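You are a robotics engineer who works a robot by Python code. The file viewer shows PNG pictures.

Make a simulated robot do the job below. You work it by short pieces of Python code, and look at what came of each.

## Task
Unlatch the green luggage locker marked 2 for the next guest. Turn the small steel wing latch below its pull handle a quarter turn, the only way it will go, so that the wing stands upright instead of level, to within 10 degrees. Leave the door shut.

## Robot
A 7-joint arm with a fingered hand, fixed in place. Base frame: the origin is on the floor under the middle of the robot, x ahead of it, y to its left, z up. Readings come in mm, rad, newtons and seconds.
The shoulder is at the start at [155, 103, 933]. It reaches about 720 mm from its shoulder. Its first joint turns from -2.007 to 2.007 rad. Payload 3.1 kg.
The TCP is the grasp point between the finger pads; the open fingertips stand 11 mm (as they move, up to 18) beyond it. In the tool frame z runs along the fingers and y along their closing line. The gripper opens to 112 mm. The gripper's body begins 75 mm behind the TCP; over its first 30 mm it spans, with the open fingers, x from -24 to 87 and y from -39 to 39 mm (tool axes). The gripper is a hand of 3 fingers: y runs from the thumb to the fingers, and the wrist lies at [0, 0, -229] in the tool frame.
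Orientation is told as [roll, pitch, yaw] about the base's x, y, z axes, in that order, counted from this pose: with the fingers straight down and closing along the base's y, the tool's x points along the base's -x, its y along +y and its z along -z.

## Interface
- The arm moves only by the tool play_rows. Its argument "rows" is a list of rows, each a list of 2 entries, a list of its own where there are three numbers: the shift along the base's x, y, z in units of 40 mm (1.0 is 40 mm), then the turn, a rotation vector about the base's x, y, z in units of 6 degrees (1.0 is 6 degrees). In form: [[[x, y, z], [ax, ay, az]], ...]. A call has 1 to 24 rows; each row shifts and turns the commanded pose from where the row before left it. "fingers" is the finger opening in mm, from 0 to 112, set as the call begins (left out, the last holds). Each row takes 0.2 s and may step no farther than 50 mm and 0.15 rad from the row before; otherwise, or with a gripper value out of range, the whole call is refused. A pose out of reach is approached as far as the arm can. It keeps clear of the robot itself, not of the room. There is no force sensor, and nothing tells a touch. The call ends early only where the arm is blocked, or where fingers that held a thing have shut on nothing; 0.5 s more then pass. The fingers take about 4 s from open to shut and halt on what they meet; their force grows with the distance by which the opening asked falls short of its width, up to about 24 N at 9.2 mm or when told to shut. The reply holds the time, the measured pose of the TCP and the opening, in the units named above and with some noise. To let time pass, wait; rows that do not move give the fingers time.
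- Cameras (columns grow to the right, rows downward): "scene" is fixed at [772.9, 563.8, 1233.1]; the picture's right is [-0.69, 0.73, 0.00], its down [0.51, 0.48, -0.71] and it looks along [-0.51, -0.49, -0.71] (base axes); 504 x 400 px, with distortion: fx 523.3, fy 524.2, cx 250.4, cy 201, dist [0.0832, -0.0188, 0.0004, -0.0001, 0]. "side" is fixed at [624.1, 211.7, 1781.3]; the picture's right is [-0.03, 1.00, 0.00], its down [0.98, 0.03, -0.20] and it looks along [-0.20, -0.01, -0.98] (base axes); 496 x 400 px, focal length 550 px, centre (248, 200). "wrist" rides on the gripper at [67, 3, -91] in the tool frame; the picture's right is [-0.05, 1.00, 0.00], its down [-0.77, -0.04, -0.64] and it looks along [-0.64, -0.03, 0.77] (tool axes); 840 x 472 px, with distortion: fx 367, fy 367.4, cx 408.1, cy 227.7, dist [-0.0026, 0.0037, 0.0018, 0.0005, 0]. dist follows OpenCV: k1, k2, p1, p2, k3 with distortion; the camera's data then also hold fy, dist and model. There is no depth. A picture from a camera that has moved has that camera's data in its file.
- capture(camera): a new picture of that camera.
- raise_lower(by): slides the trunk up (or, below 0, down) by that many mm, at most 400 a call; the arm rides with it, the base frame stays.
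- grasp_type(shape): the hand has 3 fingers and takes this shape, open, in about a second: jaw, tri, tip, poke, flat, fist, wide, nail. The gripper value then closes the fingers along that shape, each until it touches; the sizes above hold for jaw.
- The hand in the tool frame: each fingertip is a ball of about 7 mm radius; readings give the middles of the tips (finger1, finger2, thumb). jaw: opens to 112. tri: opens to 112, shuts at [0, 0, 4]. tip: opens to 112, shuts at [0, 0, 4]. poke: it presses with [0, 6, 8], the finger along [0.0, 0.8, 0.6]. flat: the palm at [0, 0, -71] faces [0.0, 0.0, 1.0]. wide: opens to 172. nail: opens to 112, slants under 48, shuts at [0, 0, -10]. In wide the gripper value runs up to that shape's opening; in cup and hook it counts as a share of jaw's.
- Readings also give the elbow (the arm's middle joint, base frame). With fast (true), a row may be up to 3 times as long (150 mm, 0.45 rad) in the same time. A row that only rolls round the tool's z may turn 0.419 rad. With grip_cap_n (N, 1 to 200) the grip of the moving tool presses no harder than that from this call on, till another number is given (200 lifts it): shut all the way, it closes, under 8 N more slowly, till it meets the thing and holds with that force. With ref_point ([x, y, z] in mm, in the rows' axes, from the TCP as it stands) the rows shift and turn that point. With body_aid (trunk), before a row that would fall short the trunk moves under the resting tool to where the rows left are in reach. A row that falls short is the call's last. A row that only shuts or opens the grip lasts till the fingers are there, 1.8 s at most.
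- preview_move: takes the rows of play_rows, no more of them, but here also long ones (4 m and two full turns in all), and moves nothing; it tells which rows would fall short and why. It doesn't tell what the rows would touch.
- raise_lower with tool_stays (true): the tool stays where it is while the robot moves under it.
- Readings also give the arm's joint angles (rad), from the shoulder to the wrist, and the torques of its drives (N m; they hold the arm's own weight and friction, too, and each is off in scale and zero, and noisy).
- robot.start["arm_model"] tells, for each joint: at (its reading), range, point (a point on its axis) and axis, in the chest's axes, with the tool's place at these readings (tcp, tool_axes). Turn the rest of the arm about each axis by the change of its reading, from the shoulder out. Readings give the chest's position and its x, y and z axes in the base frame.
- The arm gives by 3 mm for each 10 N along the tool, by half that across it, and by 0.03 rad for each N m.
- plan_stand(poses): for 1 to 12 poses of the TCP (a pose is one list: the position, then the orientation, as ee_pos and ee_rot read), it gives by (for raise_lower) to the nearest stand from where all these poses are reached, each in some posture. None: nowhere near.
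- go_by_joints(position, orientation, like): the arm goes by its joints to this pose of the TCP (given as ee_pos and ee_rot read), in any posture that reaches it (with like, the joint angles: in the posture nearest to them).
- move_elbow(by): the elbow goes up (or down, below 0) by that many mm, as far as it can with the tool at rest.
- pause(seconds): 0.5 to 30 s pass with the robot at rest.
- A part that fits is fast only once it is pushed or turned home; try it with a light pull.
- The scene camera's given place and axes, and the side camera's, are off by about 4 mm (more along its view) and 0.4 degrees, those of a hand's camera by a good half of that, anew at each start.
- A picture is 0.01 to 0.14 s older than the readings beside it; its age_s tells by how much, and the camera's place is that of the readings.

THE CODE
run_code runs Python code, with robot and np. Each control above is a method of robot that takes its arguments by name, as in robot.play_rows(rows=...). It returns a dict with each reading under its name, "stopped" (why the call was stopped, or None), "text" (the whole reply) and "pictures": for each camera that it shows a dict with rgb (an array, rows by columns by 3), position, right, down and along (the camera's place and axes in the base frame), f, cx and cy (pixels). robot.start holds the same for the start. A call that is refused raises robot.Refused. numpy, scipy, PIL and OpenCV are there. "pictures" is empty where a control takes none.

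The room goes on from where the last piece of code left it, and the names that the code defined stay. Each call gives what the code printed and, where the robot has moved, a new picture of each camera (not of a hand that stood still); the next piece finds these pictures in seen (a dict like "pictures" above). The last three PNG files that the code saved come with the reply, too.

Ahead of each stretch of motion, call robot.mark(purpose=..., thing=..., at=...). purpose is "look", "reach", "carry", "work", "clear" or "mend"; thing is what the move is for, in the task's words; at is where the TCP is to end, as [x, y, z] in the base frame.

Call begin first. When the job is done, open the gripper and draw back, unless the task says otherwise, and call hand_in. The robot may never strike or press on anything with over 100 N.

Request:
begin()

```text
The code runs in /workdir/runs/start0.
clock: 0.0
ee_pos: [235.3, 288.2, 848.3]
ee_rot: [-0.001, 0.0, 0.0]
finger_gap: 112.0
shape: jaw
fingertips: [[10.1, 61.6, 4.3], [-9.7, 61.4, 4.9], [-0.2, -63.1, 5.0]]
joint angles: [-0.827, -0.326, -0.14, 2.377, 0.0, 0.902, -0.417]
joint torques: [0.32, -0.48, -2.8, -2.77, 0.0, -0.06, 0.0]
elbow: [156.8, 103.0, 1191.4]
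trunk travel left (down, up): [-530.0, 460.0]
chest position: [0.2, 2.9, 953.8]
chest axes: [[1.0, 0.0, -0.0004], [0.0, 1.0, -0.0026], [0.0004, 0.0026, 1.0]]
at 0 s; pictures: scene, wrist, side
```

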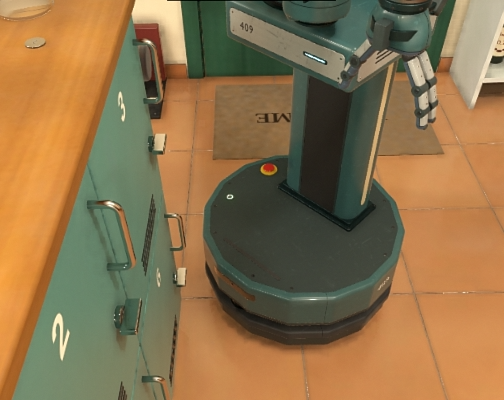

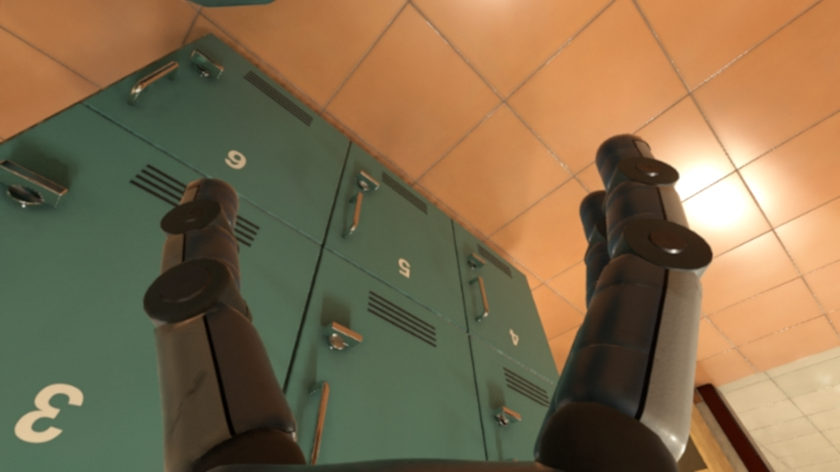

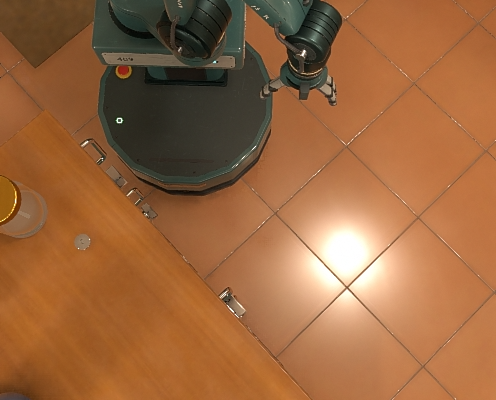

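```python
import cv2, json
from PIL import Image
S=robot.start
print(S.keys())
print(S['arm_model'])
for n,p in S['pictures'].items():
    print(n,{k:v for k,v in p.items() if k!='rgb'})
    im=Image.fromarray(p['rgb']); k=2 if n=='wrist' else 3
    im.resize((im.width*k,im.height*k),Image.BICUBIC).save(n+'.png')
```

```text
dict_keys(['stopped', 'text', 'clock', 'ee_pos', 'ee_rot', 'finger_gap', 'shape', 'fingertips', 'joint angles', 'joint torques', 'elbow', 'trunk travel left (down, up)', 'chest position', 'chest axes', 'pictures', 'arm_model'])
{'at': [-0.82694, -0.32673, -0.13928, 2.37731, 0.0007, 0.90216, -0.41766], 'range': [[-1.95477, 1.95477], [-2.35619, 2.35619], [-0.31416, 2.70526], [0.03491, 2.56563], [-2.86234, 2.86234], [-2.00713, 2.00713], [-3.00197, 3.00197]], 'point': [[59.7, -2.2, -99.9], [154.5, 100.6, -19.6], [154.5, 100.5, 0.4], [154.5, 100.3, 238.3], [186.1, 171.5, 219.7], [235.2, 282.7, 124.4], [235.3, 283.0, 54.4]], 'axis': [[0.0004, 0.0026, -1.0], [0.0004, 0.0026, -1.0], [-0.9143, 0.4051, 0.0007], [-0.9143, 0.4051, 0.0007], [0.3184, 0.7198, -0.6169], [-0.9141, 0.4054, 0.0012], [0.0005, 0.0041, -1.0]], 'slides': [False, False, False, False, False, False, False], 'tcp': [235.3, 283.6, -104.3], 'tool_axes': [[-1.0, -0.0002, -0.0005], [-0.0002, 1.0, 0.0041], [0.0005, 0.0041, -1.0]]}
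scene {'position': array([ 772.9,  563.8, 1233.1]), 'right': array([-0.6871,  0.7265,  0.    ]), 'down': array([ 0.5127,  0.4849, -0.7085]), 'along': array([-0.5148, -0.4869, -0.7057]), 'f': 523.3, 'cx': 250.4, 'cy': 201.0, 'fy': 524.2, 'dist': array([ 0.0832, -0.0188,  0.0004, -0.0001,  0.    ]), 'model': 'radial', 'age_s': 0.027}
wrist {'position': array([168.8, 290.8, 938.8]), 'right': array([ 4.620e-02,  9.989e-01, -8.000e-04]), 'down': array([ 0.7709, -0.0351,  0.6359]), 'along': array([ 0.6353, -0.03  , -0.7717]), 'f': 367.0, 'cx': 408.1, 'cy': 227.7, 'fy': 367.4, 'dist': array([-0.0026,  0.0037,  0.0018,  0.0005,  0.    ]), 'model': 'radial', 'age_s': 0.039}
side {'position': array([ 624.1,  211.7, 1781.3]), 'right': array([-0.0283,  0.9996,  0.    ]), 'down': array([ 0.9788,  0.0277, -0.203 ]), 'along': array([-0.2029, -0.0057, -0.9792]), 'f': 549.5, 'cx': 248.0, 'cy': 200.0, 'age_s': 0.022}
at 0 s; pictures: scene.png, wrist.png, side.png
```

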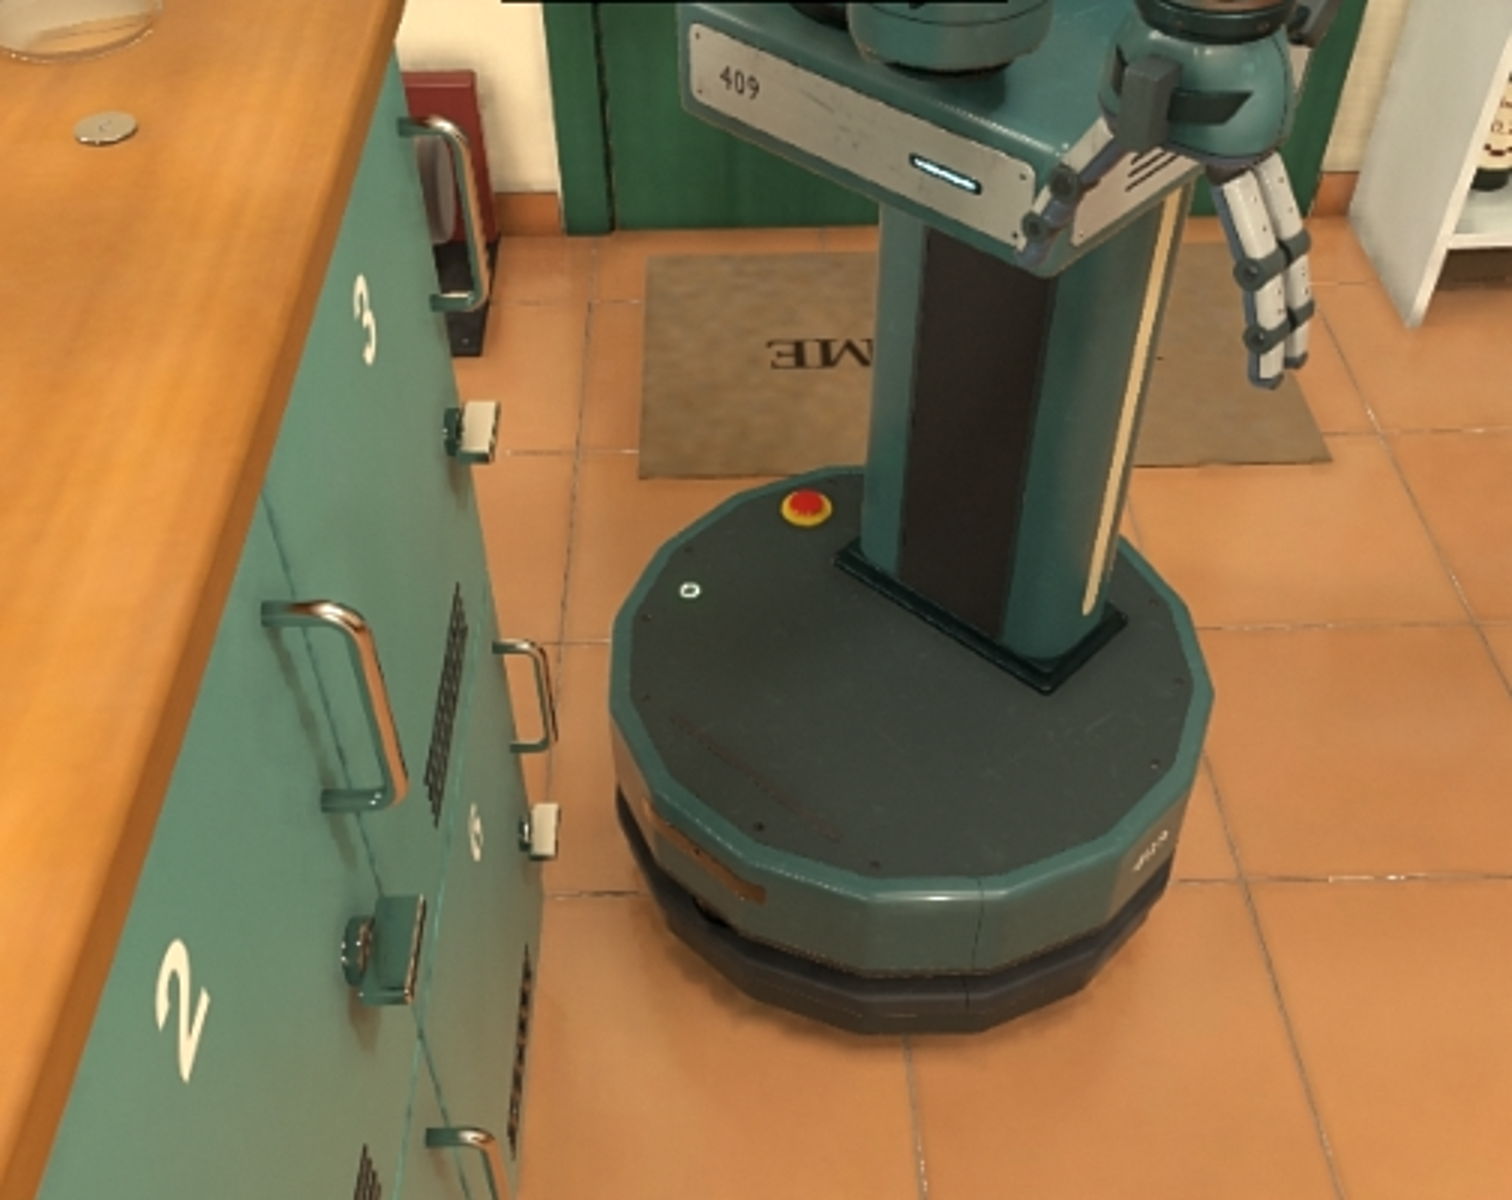

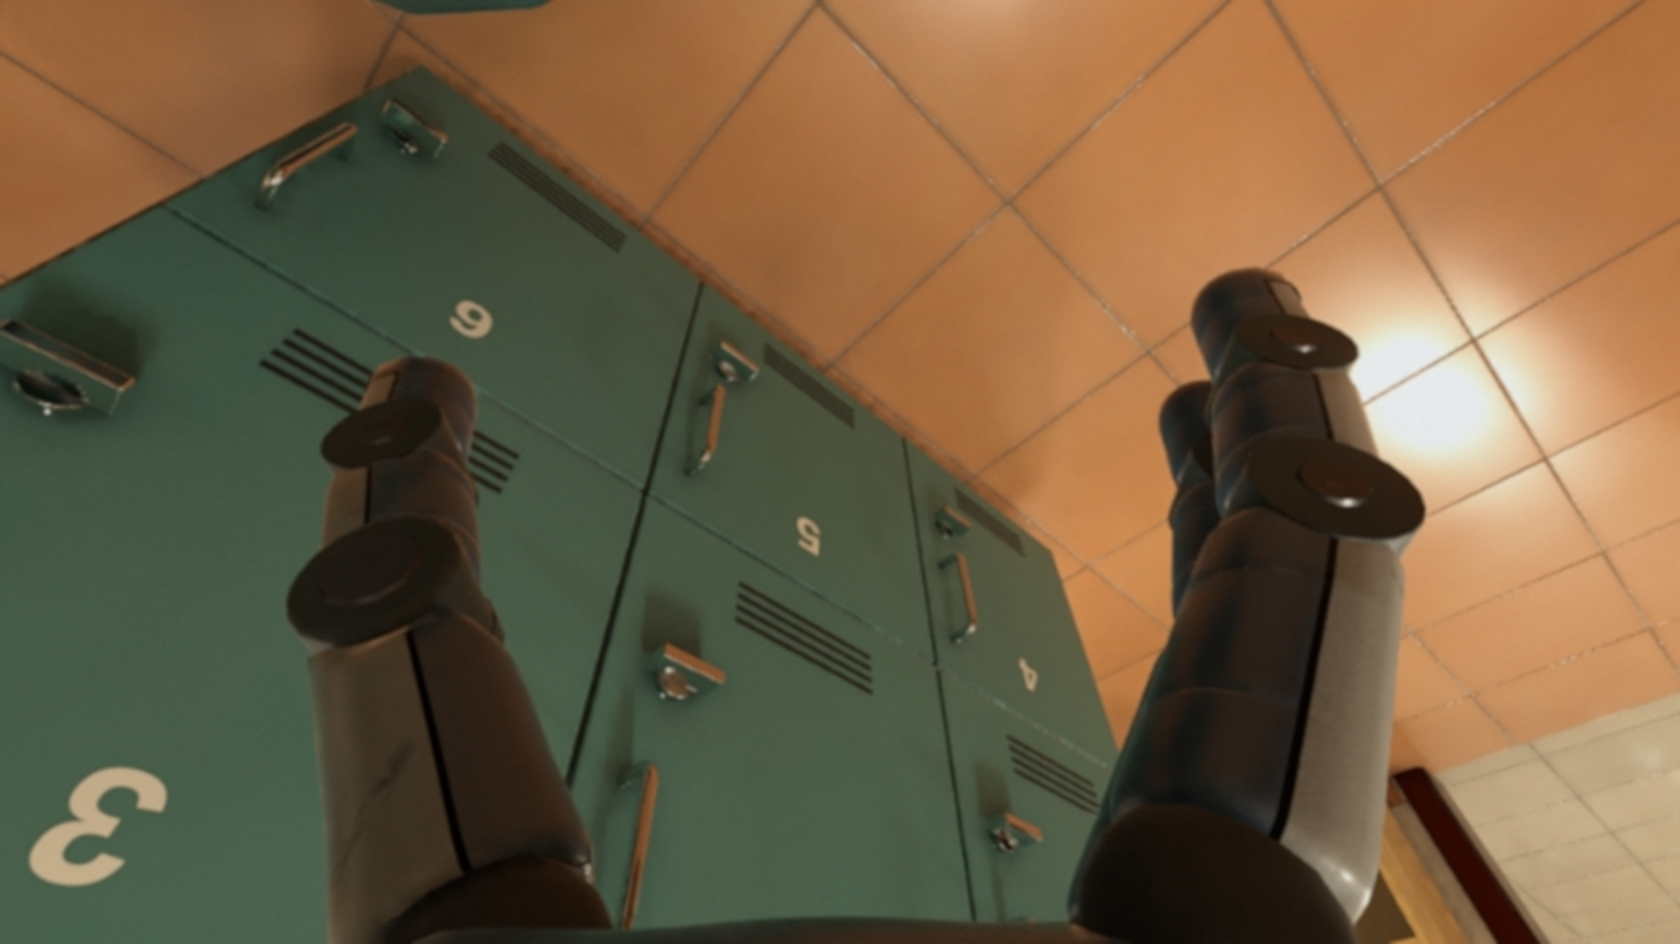

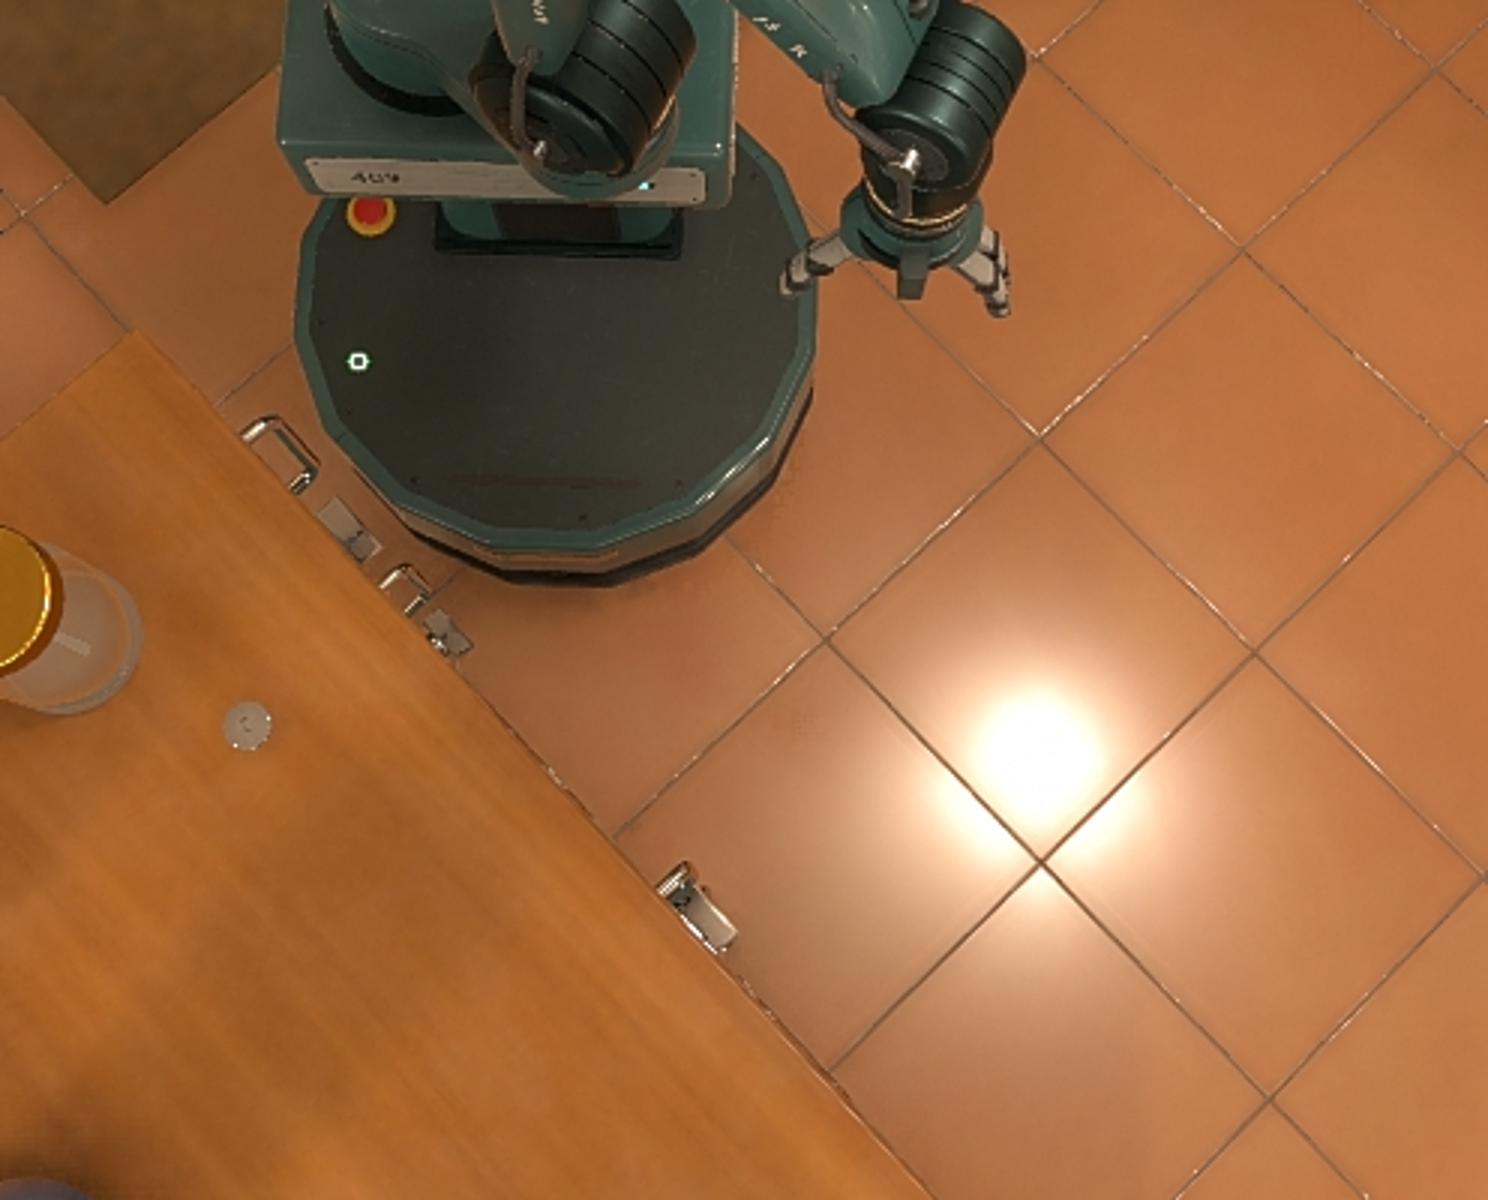

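```python
def cap(n,k=6):
    ims=[];
    for i in range(k):
        r=robot.capture(camera=n); p=r['pictures'][n]; ims.append(p['rgb'].astype(float))
    p=dict(p); p['rgb']=np.mean(ims,0).round().astype(np.uint8); return p
P0={n:cap(n) for n in ['scene','wrist','side']}
def zoom(p,x0,y0,x1,y1,k,name,pts=None,gain=1.0):
    im=p['rgb'][y0:y1,x0:x1]
    im=np.clip(255*(im/255.)**(1/gain),0,255).astype(np.uint8)
    im=cv2.resize(im,None,fx=k,fy=k,interpolation=cv2.INTER_CUBIC).copy()
    st=10 if k>=6 else 20
    for x in range((x0+st-1)//st*st,x1,st):
        X=int((x-x0+.5)*k); cv2.line(im,(X,0),(X,8),(255,255,0),1); cv2.putText(im,str(x),(X-12,20),0,.4,(255,255,0),1)
    for y in range((y0+st-1)//st*st,y1,st):
        Y=int((y-y0+.5)*k); cv2.line(im,(0,Y),(8,Y),(255,255,0),1); cv2.putText(im,str(y),(10,Y+4),0,.4,(255,255,0),1)
    if pts is not None:
        for q in pts:
            cv2.circle(im,(int((q[0]-x0+.5)*k),int((q[1]-y0+.5)*k)),3,(255,0,255),1)
    Image.fromarray(im).save(name)
zoom(P0['scene'],95,280,165,350,14,'a.png')
zoom(P0['wrist'],305,305,380,365,14,'b.png',gain=1.4)
zoom(P0['side'],205,275,260,330,14,'c.png')
```

```text
at 0 s; pictures: a.png, b.png, c.png
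```

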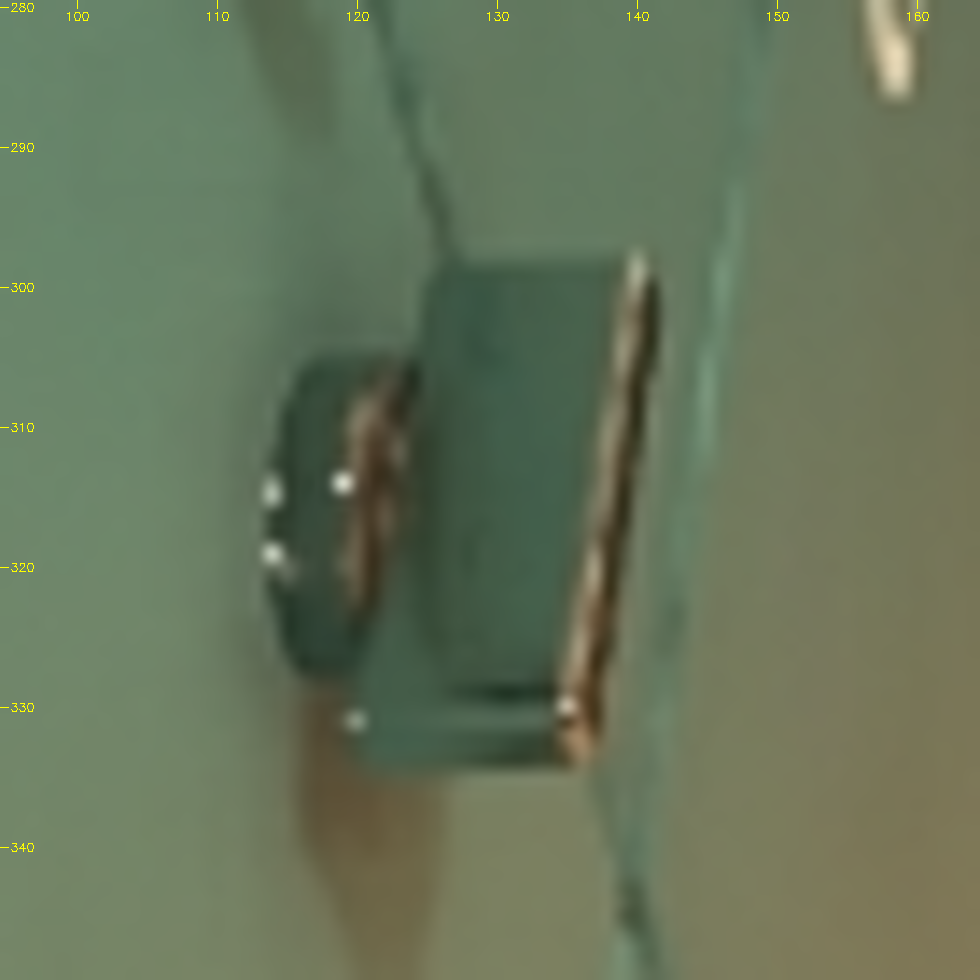

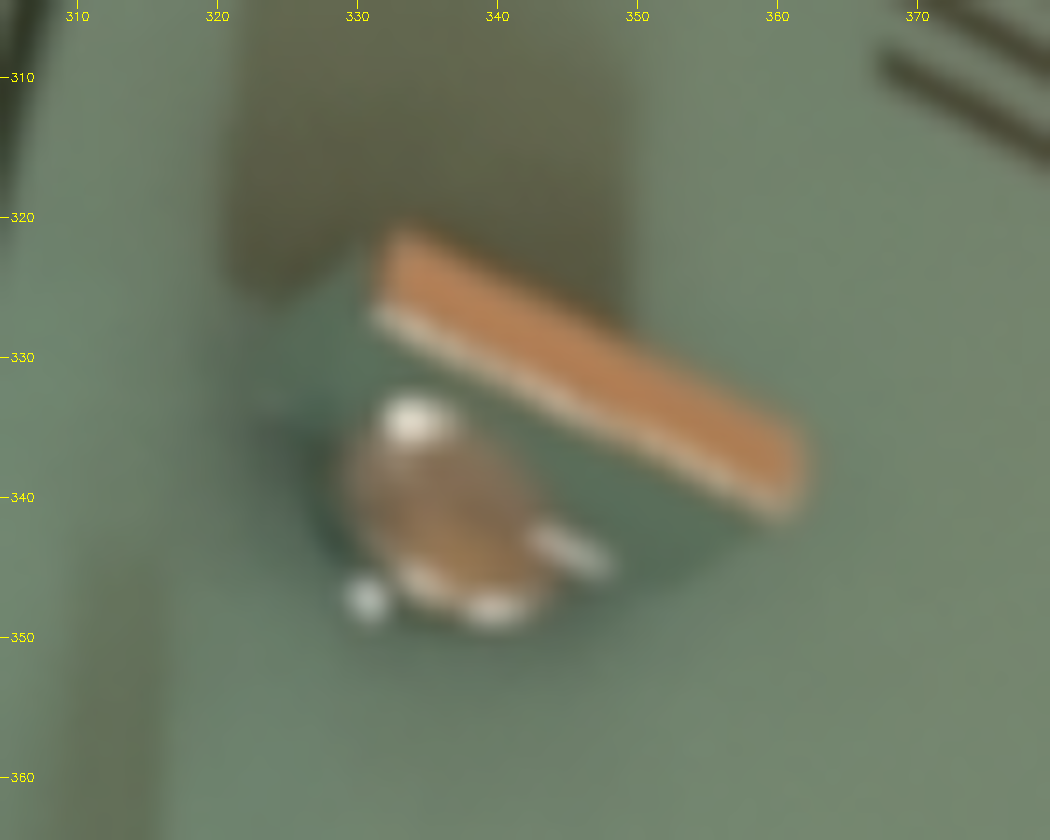

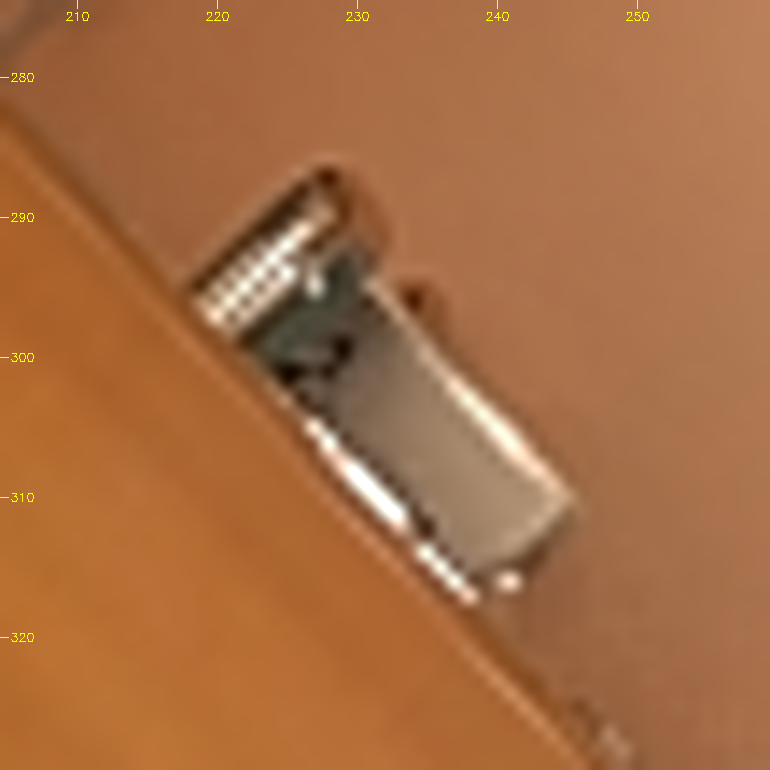

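```python
from scipy.spatial.transform import Rotation as Rot
def KD(p):
    return np.array([[p['f'],0,p['cx']],[0,p.get('fy',p['f']),p['cy']],[0,0,1.]]), np.array(p.get('dist',np.zeros(5)),float)
def ray(p,uv):
    K,D=KD(p); x=cv2.undistortPoints(np.array([[uv]],float),K,D)[0,0]
    d=x[0]*np.array(p['right'])+x[1]*np.array(p['down'])+np.array(p['along']); return np.array(p['position'],float),d/np.linalg.norm(d)
def proj(p,X):
    K,D=KD(p); X=np.atleast_2d(X)-np.array(p['position']); C=X@np.array([p['right'],p['down'],p['along']]).T
    return cv2.projectPoints(C,np.zeros(3),np.zeros(3),K,D)[0][:,0]
def tri(*obs):
    A=np.zeros((3,3));b=np.zeros(3);rs=[ray(*o) for o in obs]
    for o,d in rs:
        M=np.eye(3)-np.outer(d,d);A+=M;b+=M@o
    X=np.linalg.solve(A,b)
    return X.round(1),[round(float(np.linalg.norm(np.cross(X-o,d))),1) for o,d in rs]
def onplane(p,uv,X0,n):
    o,d=ray(p,uv); return o+d*((np.array(X0)-o)@n)/(d@n)
sc,wr,sd=P0['scene'],P0['wrist'],P0['side']
print('wing front top far',tri((sc,(140,298.3)),(wr,(331.3,327))))
print('wing front top near',tri((sc,(135,330)),(wr,(360.3,341)),(sd,(245,310))))
print('wing front top near',tri((sc,(135,330)),(wr,(360.3,341))))
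print('wing front bot near',tri((sc,(136.5,334)),(wr,(362,335.5))))
print('3',tri((sc,(365/3-.33,320/3-.33)),(wr,(49,413))))
print('6',tri((sc,(476/3-.33,832/3-.33)),(wr,(235.3,159.5))))
print('handle bottom foot',tri((sc,(324/3-.33,800/3-.33)),(wr,(313,390))))
print('cross',tri((sc,(420/3-.33,1035/3-.33)),(wr,(322.5,245.5))))
# table edge direction
ez=np.array([0,0,1.])
for z in (900,):
    a=onplane(sd,(135/3,330/3),[0,0,z],ez);b=onplane(sd,(930/3,1198/3),[0,0,z],ez);print(a,b,np.degrees(np.arctan2(*(b-a)[[1,0]])))
a=onplane(wr,(82,102.5),[0,0,450],ez);b=onplane(wr,(468,333),[0,0,450],ez);print(a,b,np.degrees(np.arctan2(*(b-a)[[1,0]])))
a=onplane(sc,(404/3,5/3),[0,0,900],ez);b=onplane(sc,(40/3,1195/3),[0,0,900],ez);print(a,b,np.degrees(np.arctan2(*(b-a)[[1,0]])))
zoom(wr,0,140,90,220,11,'a.png',gain=1.5)
zoom(sc,70,180,170,350,6,'b.png')
```

```text
wing front top far (array([577.7, 171.7, 642.6]), [3.3, 3.3])
wing front top near (array([614. , 205.6, 642. ]), [3.9, 2.8, 2.5])
wing front top near (array([611.9, 205.9, 642.7]), [3.0, 3.0])
wing front bot near (array([611.9, 207.2, 634.1]), [2.7, 2.7])
3 (array([446.4,   3.1, 806.9]), [4.3, 4.3])
6 (array([445.9,   3. , 410. ]), [5.4, 5.4])
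handle bottom foot (array([600.2, 156.1, 717.6]), [2.0, 2.0])
cross (array([578.1, 131.1, 477.5]), [5.0, 5.0])
[ 295.45122473 -141.87761005  900.        ] [748.79877789 309.74852041 900.        ] 44.89101325464363
[ 331.80639812 -157.58649861  450.        ] [884.27149554 392.54401322 450.        ] 44.87868471410908
[351.18746406 -62.06154285 900.        ] [764.87027588 346.53141368 900.        ] 44.64534586480512
at 0 s; pictures: a.png, b.png
```

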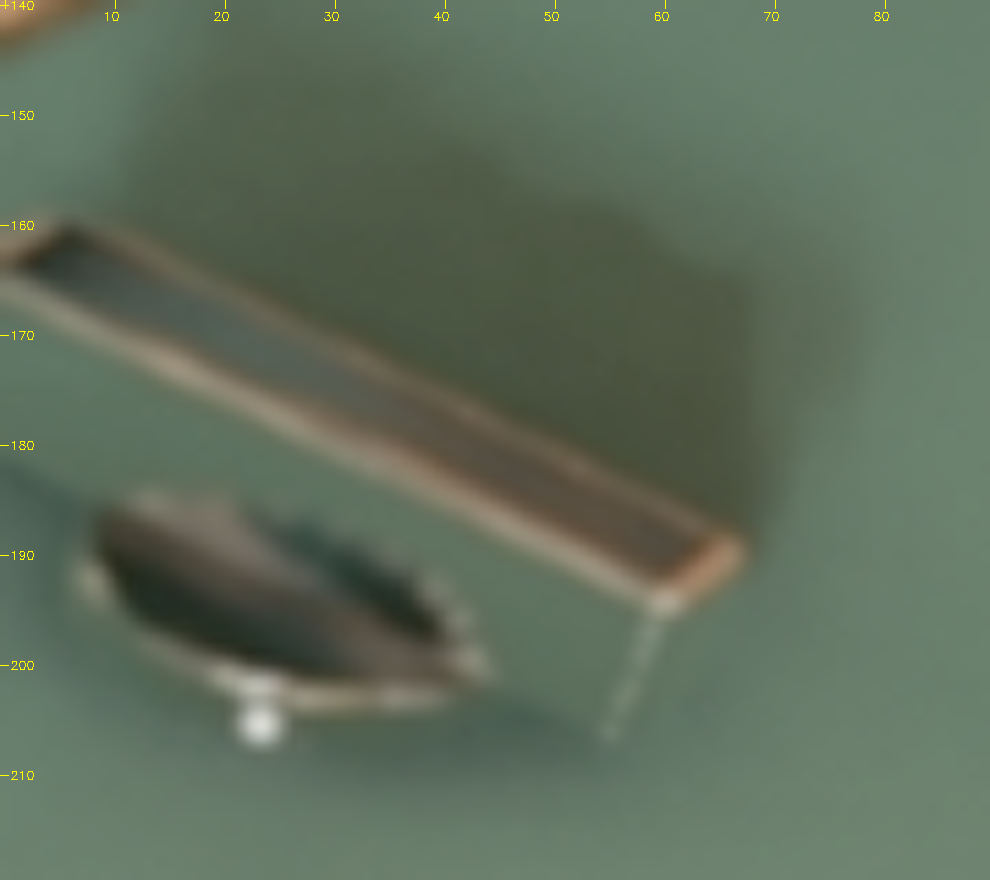

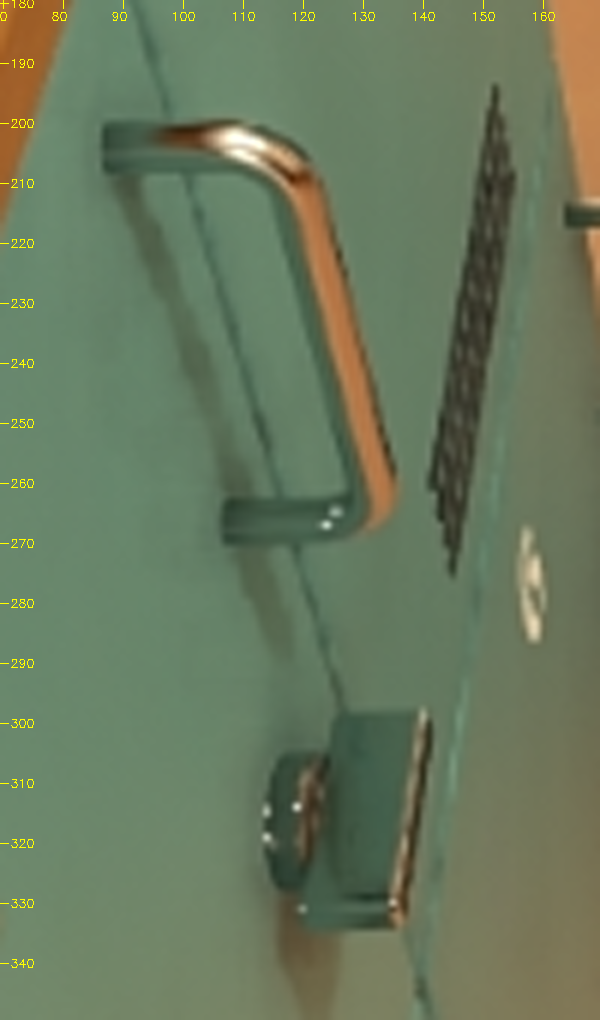

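```python
ang=np.radians(44.85); u=np.array([np.cos(ang),np.sin(ang),0]); n=np.array([-np.sin(ang),np.cos(ang),0]); zt=-n
W=np.array([595,189,638.])
R0=np.diag([-1.,1,-1])
def R_of(rpy): return Rot.from_euler('xyz',rpy).as_matrix()@R0
def rpy_of(R): return Rot.from_matrix(R@R0.T).as_euler('xyz')
def Rg(deg,sgn=-1):
    y=sgn*ez; R=np.array([np.cross(y,zt),y,zt]).T
    return Rot.from_rotvec(zt*np.radians(deg)).as_matrix()@R
for sgn in (-1,1):
    poses=[list(W+n*d)+list(rpy_of(Rg(a,sgn))) for d in (80,-8) for a in (0,-95,95)]
    print(sgn,robot.plan_stand(poses=[[float(v) for v in p] for p in poses])['text'])
M=S['arm_model']
def fk(q,chest):
    T=np.eye(4); pts=[]
    for i in range(7):
        a=np.array(M['axis'][i]);p=np.array(M['point'][i]);R=Rot.from_rotvec(a/np.linalg.norm(a)*(q[i]-M['at'][i])).as_matrix()
        pts.append(T[:3,:3]@p+T[:3,3]+chest)
        Ti=np.eye(4);Ti[:3,:3]=R;Ti[:3,3]=p-R@p;T=T@Ti
    return T[:3,:3]@np.array(M['tcp'])+T[:3,3]+chest,T[:3,:3]@np.array(M['tool_axes']).T,np.array(pts)
from scipy.optimize import least_squares
rg=np.array(M['range'])
def ik(X,R,q0,chest):
    def f(q):
        x,r,_=fk(q,chest);return np.r_[x-X,300*Rot.from_matrix(r@R.T).as_rotvec(),2*(q-q0)]
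    s=least_squares(f,q0,bounds=(rg[:,0],rg[:,1]));return s.x,np.linalg.norm(s.fun[:6])
for dz in (-150,-210,-260):
    ch=np.array(S['chest position'])+[0,0,dz]
    for sgn in(-1,1):
        q=np.array(S['joint angles']);X0=np.array(S['ee_pos'])+[0,0,dz];rv=Rot.from_matrix(Rg(0,sgn)@R0.T).as_rotvec()
        for t in np.linspace(0,1,11):
            q,e=ik(X0+(W+n*80-X0)*t,Rot.from_rotvec(rv*t).as_matrix()@R0,q,ch)
        print(dz,sgn,q.round(2),round(e,1))
        q,e=ik(W-n*8,Rg(0,sgn),q,ch);print('   ',q.round(2),round(e,1))
```

```text
-1 by: -200.0
1 by: -200.0
-150 -1 [-0.79 -0.16  1.37  1.26 -1.42  1.65 -0.51] 0.0
    [-0.65 -0.11  1.35  1.3  -1.58  1.57 -0.49] 0.0
-150 1 [-0.61 -0.41  1.39  1.21 -1.37  1.69  2.6 ] 0.0
    [-0.47 -0.37  1.37  1.25 -1.53  1.6   2.62] 0.0
-210 -1 [-0.78 -0.18  1.14  1.43 -1.42  1.67 -0.56] 0.0
    [-0.64 -0.14  1.13  1.47 -1.58  1.57 -0.55] 0.0
-210 1 [-0.64 -0.37  1.16  1.39 -1.38  1.7   2.56] 0.0
    [-0.5  -0.32  1.14  1.43 -1.54  1.59  2.58] 0.0
-260 -1 [-0.77 -0.19  0.98  1.51 -1.43  1.68 -0.64] 0.0
    [-0.63 -0.15  0.97  1.54 -1.58  1.57 -0.63] 0.0
-260 1 [-1.25  0.46  1.01  1.45 -1.57  1.58  2.45] 0.0
    [-1.12  0.51  1.    1.45 -1.71  1.46  2.46] 0.0
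at 0 s; pictures: scene, wrist, side
```

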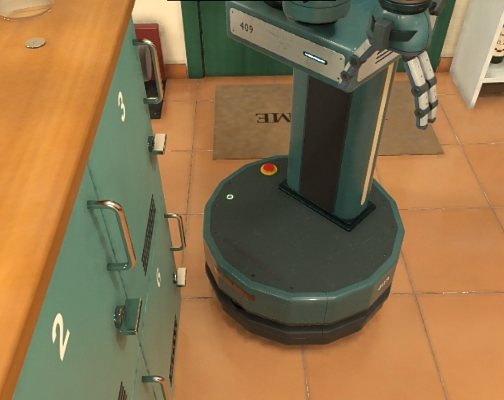

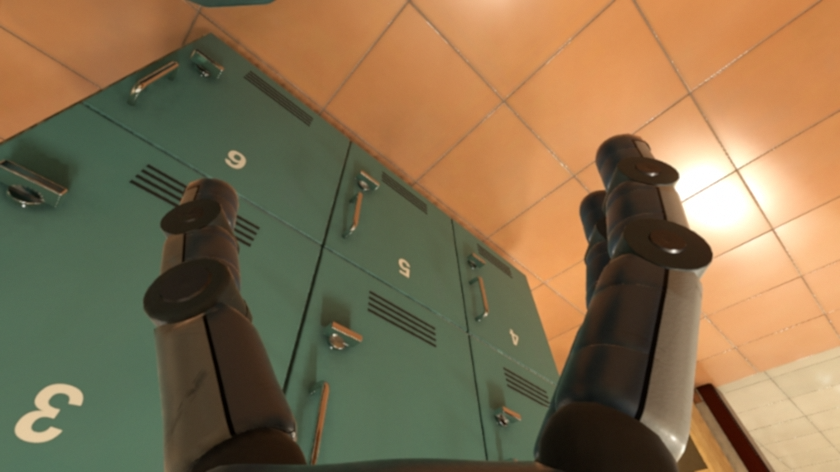

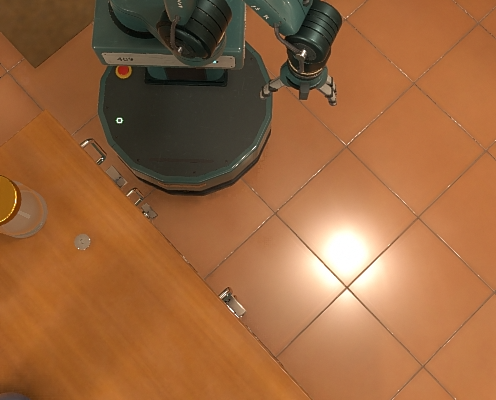

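```python
def show(r):
    for k in ['stopped','clock','ee_pos','ee_rot','finger_gap','fingertips','joint angles','joint torques','elbow','chest position']:
        print(k,r.get(k) if not isinstance(r.get(k),np.ndarray) else r.get(k).tolist())
def mkrows(X0,Ra,X1,Rb,N,ease=True):
    t=np.linspace(0,1,N+1); s=0.5*t+0.5*(3*t**2-2*t**3) if ease else t
    rv=Rot.from_matrix(Rb@Ra.T).as_rotvec()
    return [[((np.array(X1)-X0)*d/40).tolist(),(np.degrees(rv)*d/6).tolist()] for d in np.diff(s)]
Xpre=W+n*60
robot.mark(purpose='reach',thing='wing latch of locker 2',at=Xpre.round(1).tolist())
r=robot.raise_lower(by=-200); show(r)
rows=mkrows(np.array(r['ee_pos']),R_of(r['ee_rot']),Xpre,Rg(0),16)
pv=robot.preview_move(rows=rows); print(pv['text'])
```

```text
stopped None
clock 2.8
ee_pos [236.3, 287.4, 647.9]
ee_rot [-0.001, 0.0, 0.0]
finger_gap 112.0
fingertips [[10.1, 61.6, 4.3], [-9.7, 61.4, 4.9], [-0.2, -63.1, 5.0]]
joint angles [-0.826, -0.33, -0.141, 2.374, 0.0, 0.909, -0.415]
joint torques [0.67, -0.88, -2.74, -2.92, -0.09, -0.02, 0.01]
elbow [155.5, 101.2, 988.6]
chest position [0.3, 2.2, 752.5]
every row is in reach
fingertips at the last pose, as now bent (base frame): [[548.0, 221.0, 575.0], [563.0, 235.0, 575.0], [555.0, 228.0, 700.0]]
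at 3 s; pictures: scene, wrist, side
```

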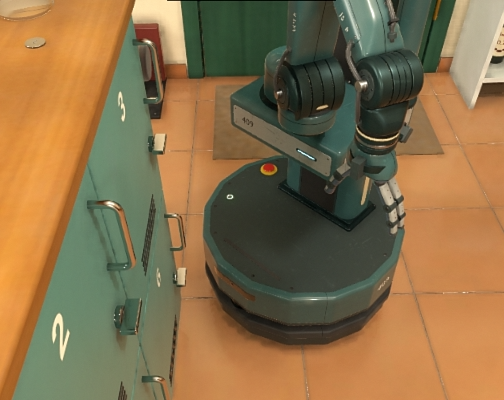

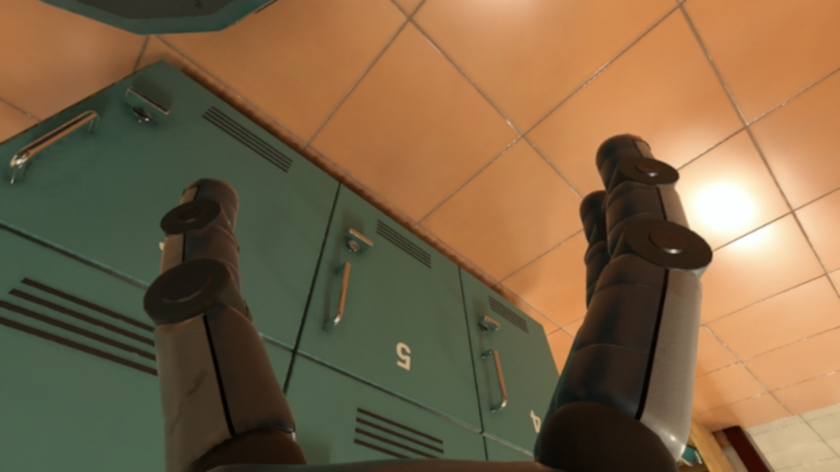

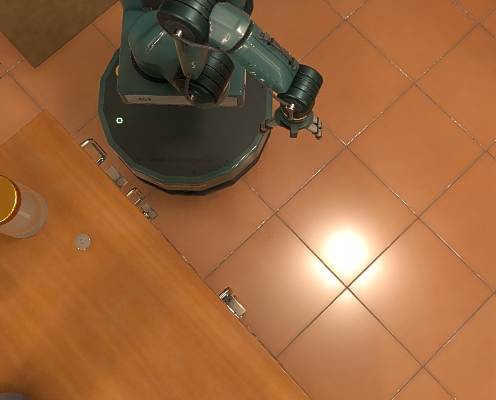

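```python
W1=cap('wrist')
r=robot.play_rows(rows=rows,fingers=36); show(r)
Xc=Xpre.copy(); Rc=Rg(0)
print(Xpre,rpy_of(Rc))
```

```text
stopped None
clock 6.9
ee_pos [552.3, 230.7, 638.0]
ee_rot [-1.569, -0.004, 0.783]
finger_gap 35.5
fingertips [[9.8, 23.4, 4.2], [-10.2, 24.2, 3.9], [-0.5, -25.3, 2.7]]
joint angles [-0.728, -0.192, 1.152, 1.454, -1.45, 1.637, -0.524]
joint torques [0.54, -0.74, -9.41, -1.75, -0.4, 0.52, 0.02]
elbow [301.8, 275.1, 821.1]
chest position [1.3, 2.6, 753.4]
[552.68481047 231.53733342 638.        ] [-1.57079633  0.          0.78278017]
at 7 s; pictures: scene, wrist, side
```

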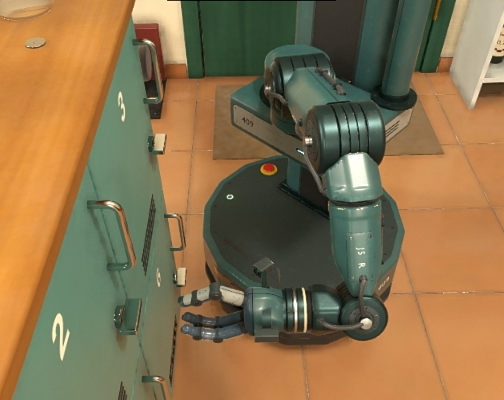

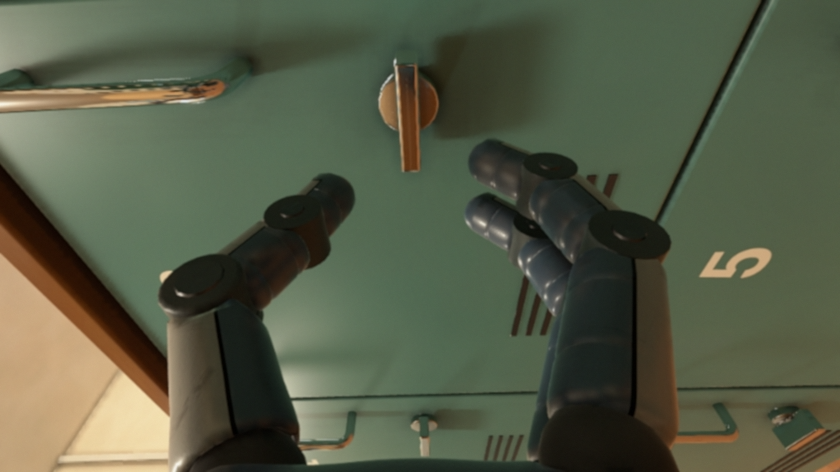

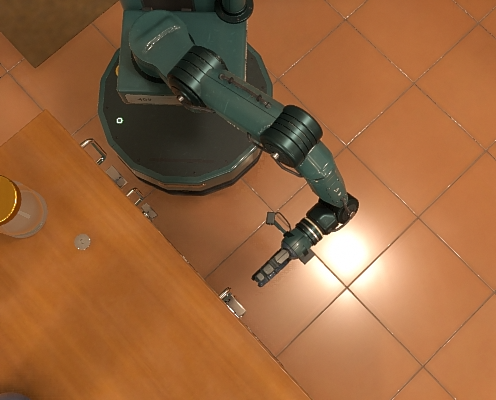

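```python
P1={k:cap(k) for k in ['scene','wrist','side']}
tips=np.array(r['ee_pos'])+np.array(r['fingertips'])@R_of(r['ee_rot']).T
corn=np.array([W+u*a+ez*b for a in(-25,25) for b in (-4.5,4.5)])
zoom(P1['wrist'],340,35,480,185,7,'a.png',pts=proj(P1['wrist'],corn),gain=1.4)
zoom(P1['scene'],100,265,260,360,8,'b.png',pts=proj(P1['scene'],np.r_[tips,corn]),gain=1.2)
zoom(P1['wrist'],270,110,580,290,4,'c.png',pts=proj(P1['wrist'],tips),gain=1.6)
print({k:v for k,v in P1['wrist'].items() if k!='rgb'})
```

```text
{'position': array([439.4, 246.6, 635.6]), 'right': array([ 0.034 ,  0.0384, -0.9987]), 'down': array([0.0969, 0.9945, 0.0416]), 'along': array([ 0.9947, -0.0982,  0.0301]), 'f': 367.0, 'cx': 408.1, 'cy': 227.7, 'fy': 367.4, 'dist': array([-0.0026,  0.0037,  0.0018,  0.0005,  0.    ]), 'model': 'radial', 'age_s': 0.047}
at 7 s; pictures: a.png, b.png, c.png
```

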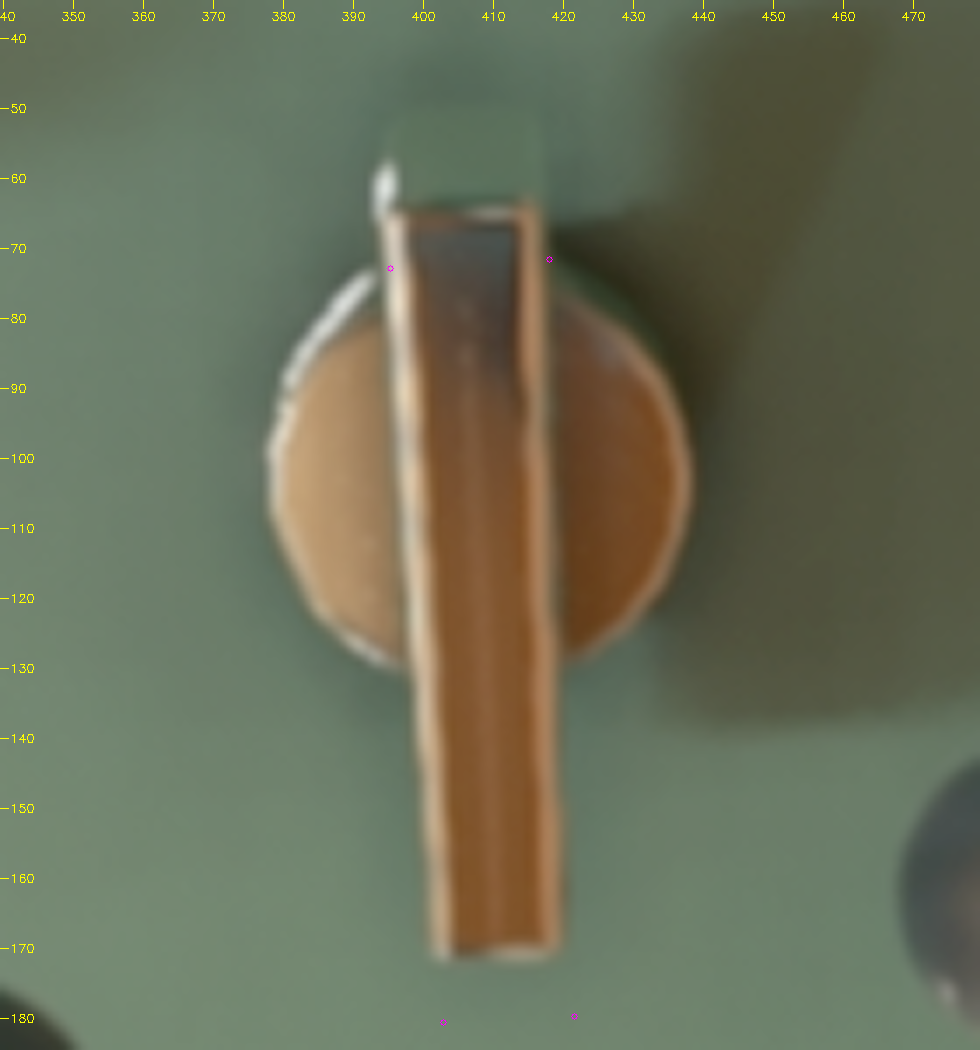

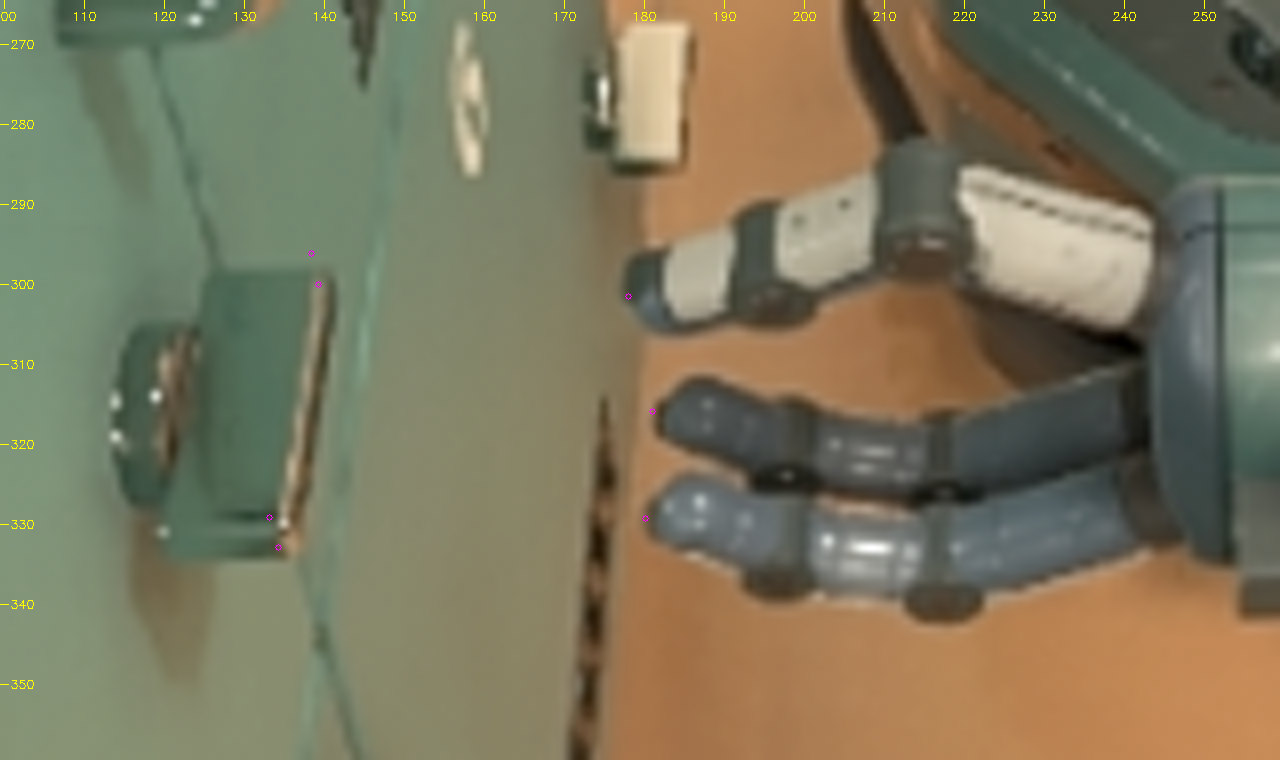

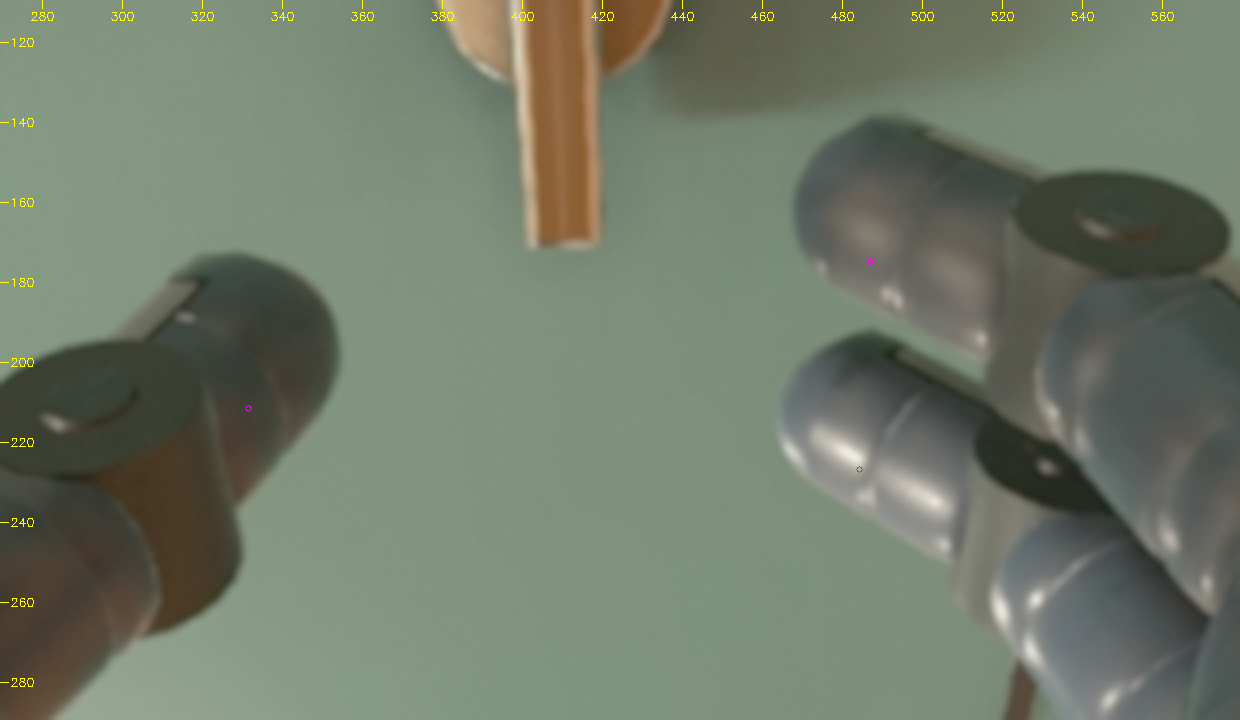

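```python
zoom(wr,300,130,540,440,4,'a.png',gain=1.5)
zoom(W1,270,170,540,470,4,'b.png',gain=1.5)
zoom(P1['side'],205,225,310,330,9,'c.png',pts=proj(P1['side'],np.r_[tips,corn]),gain=1.3)
```

```text
at 7 s; pictures: a.png, b.png, c.png
```

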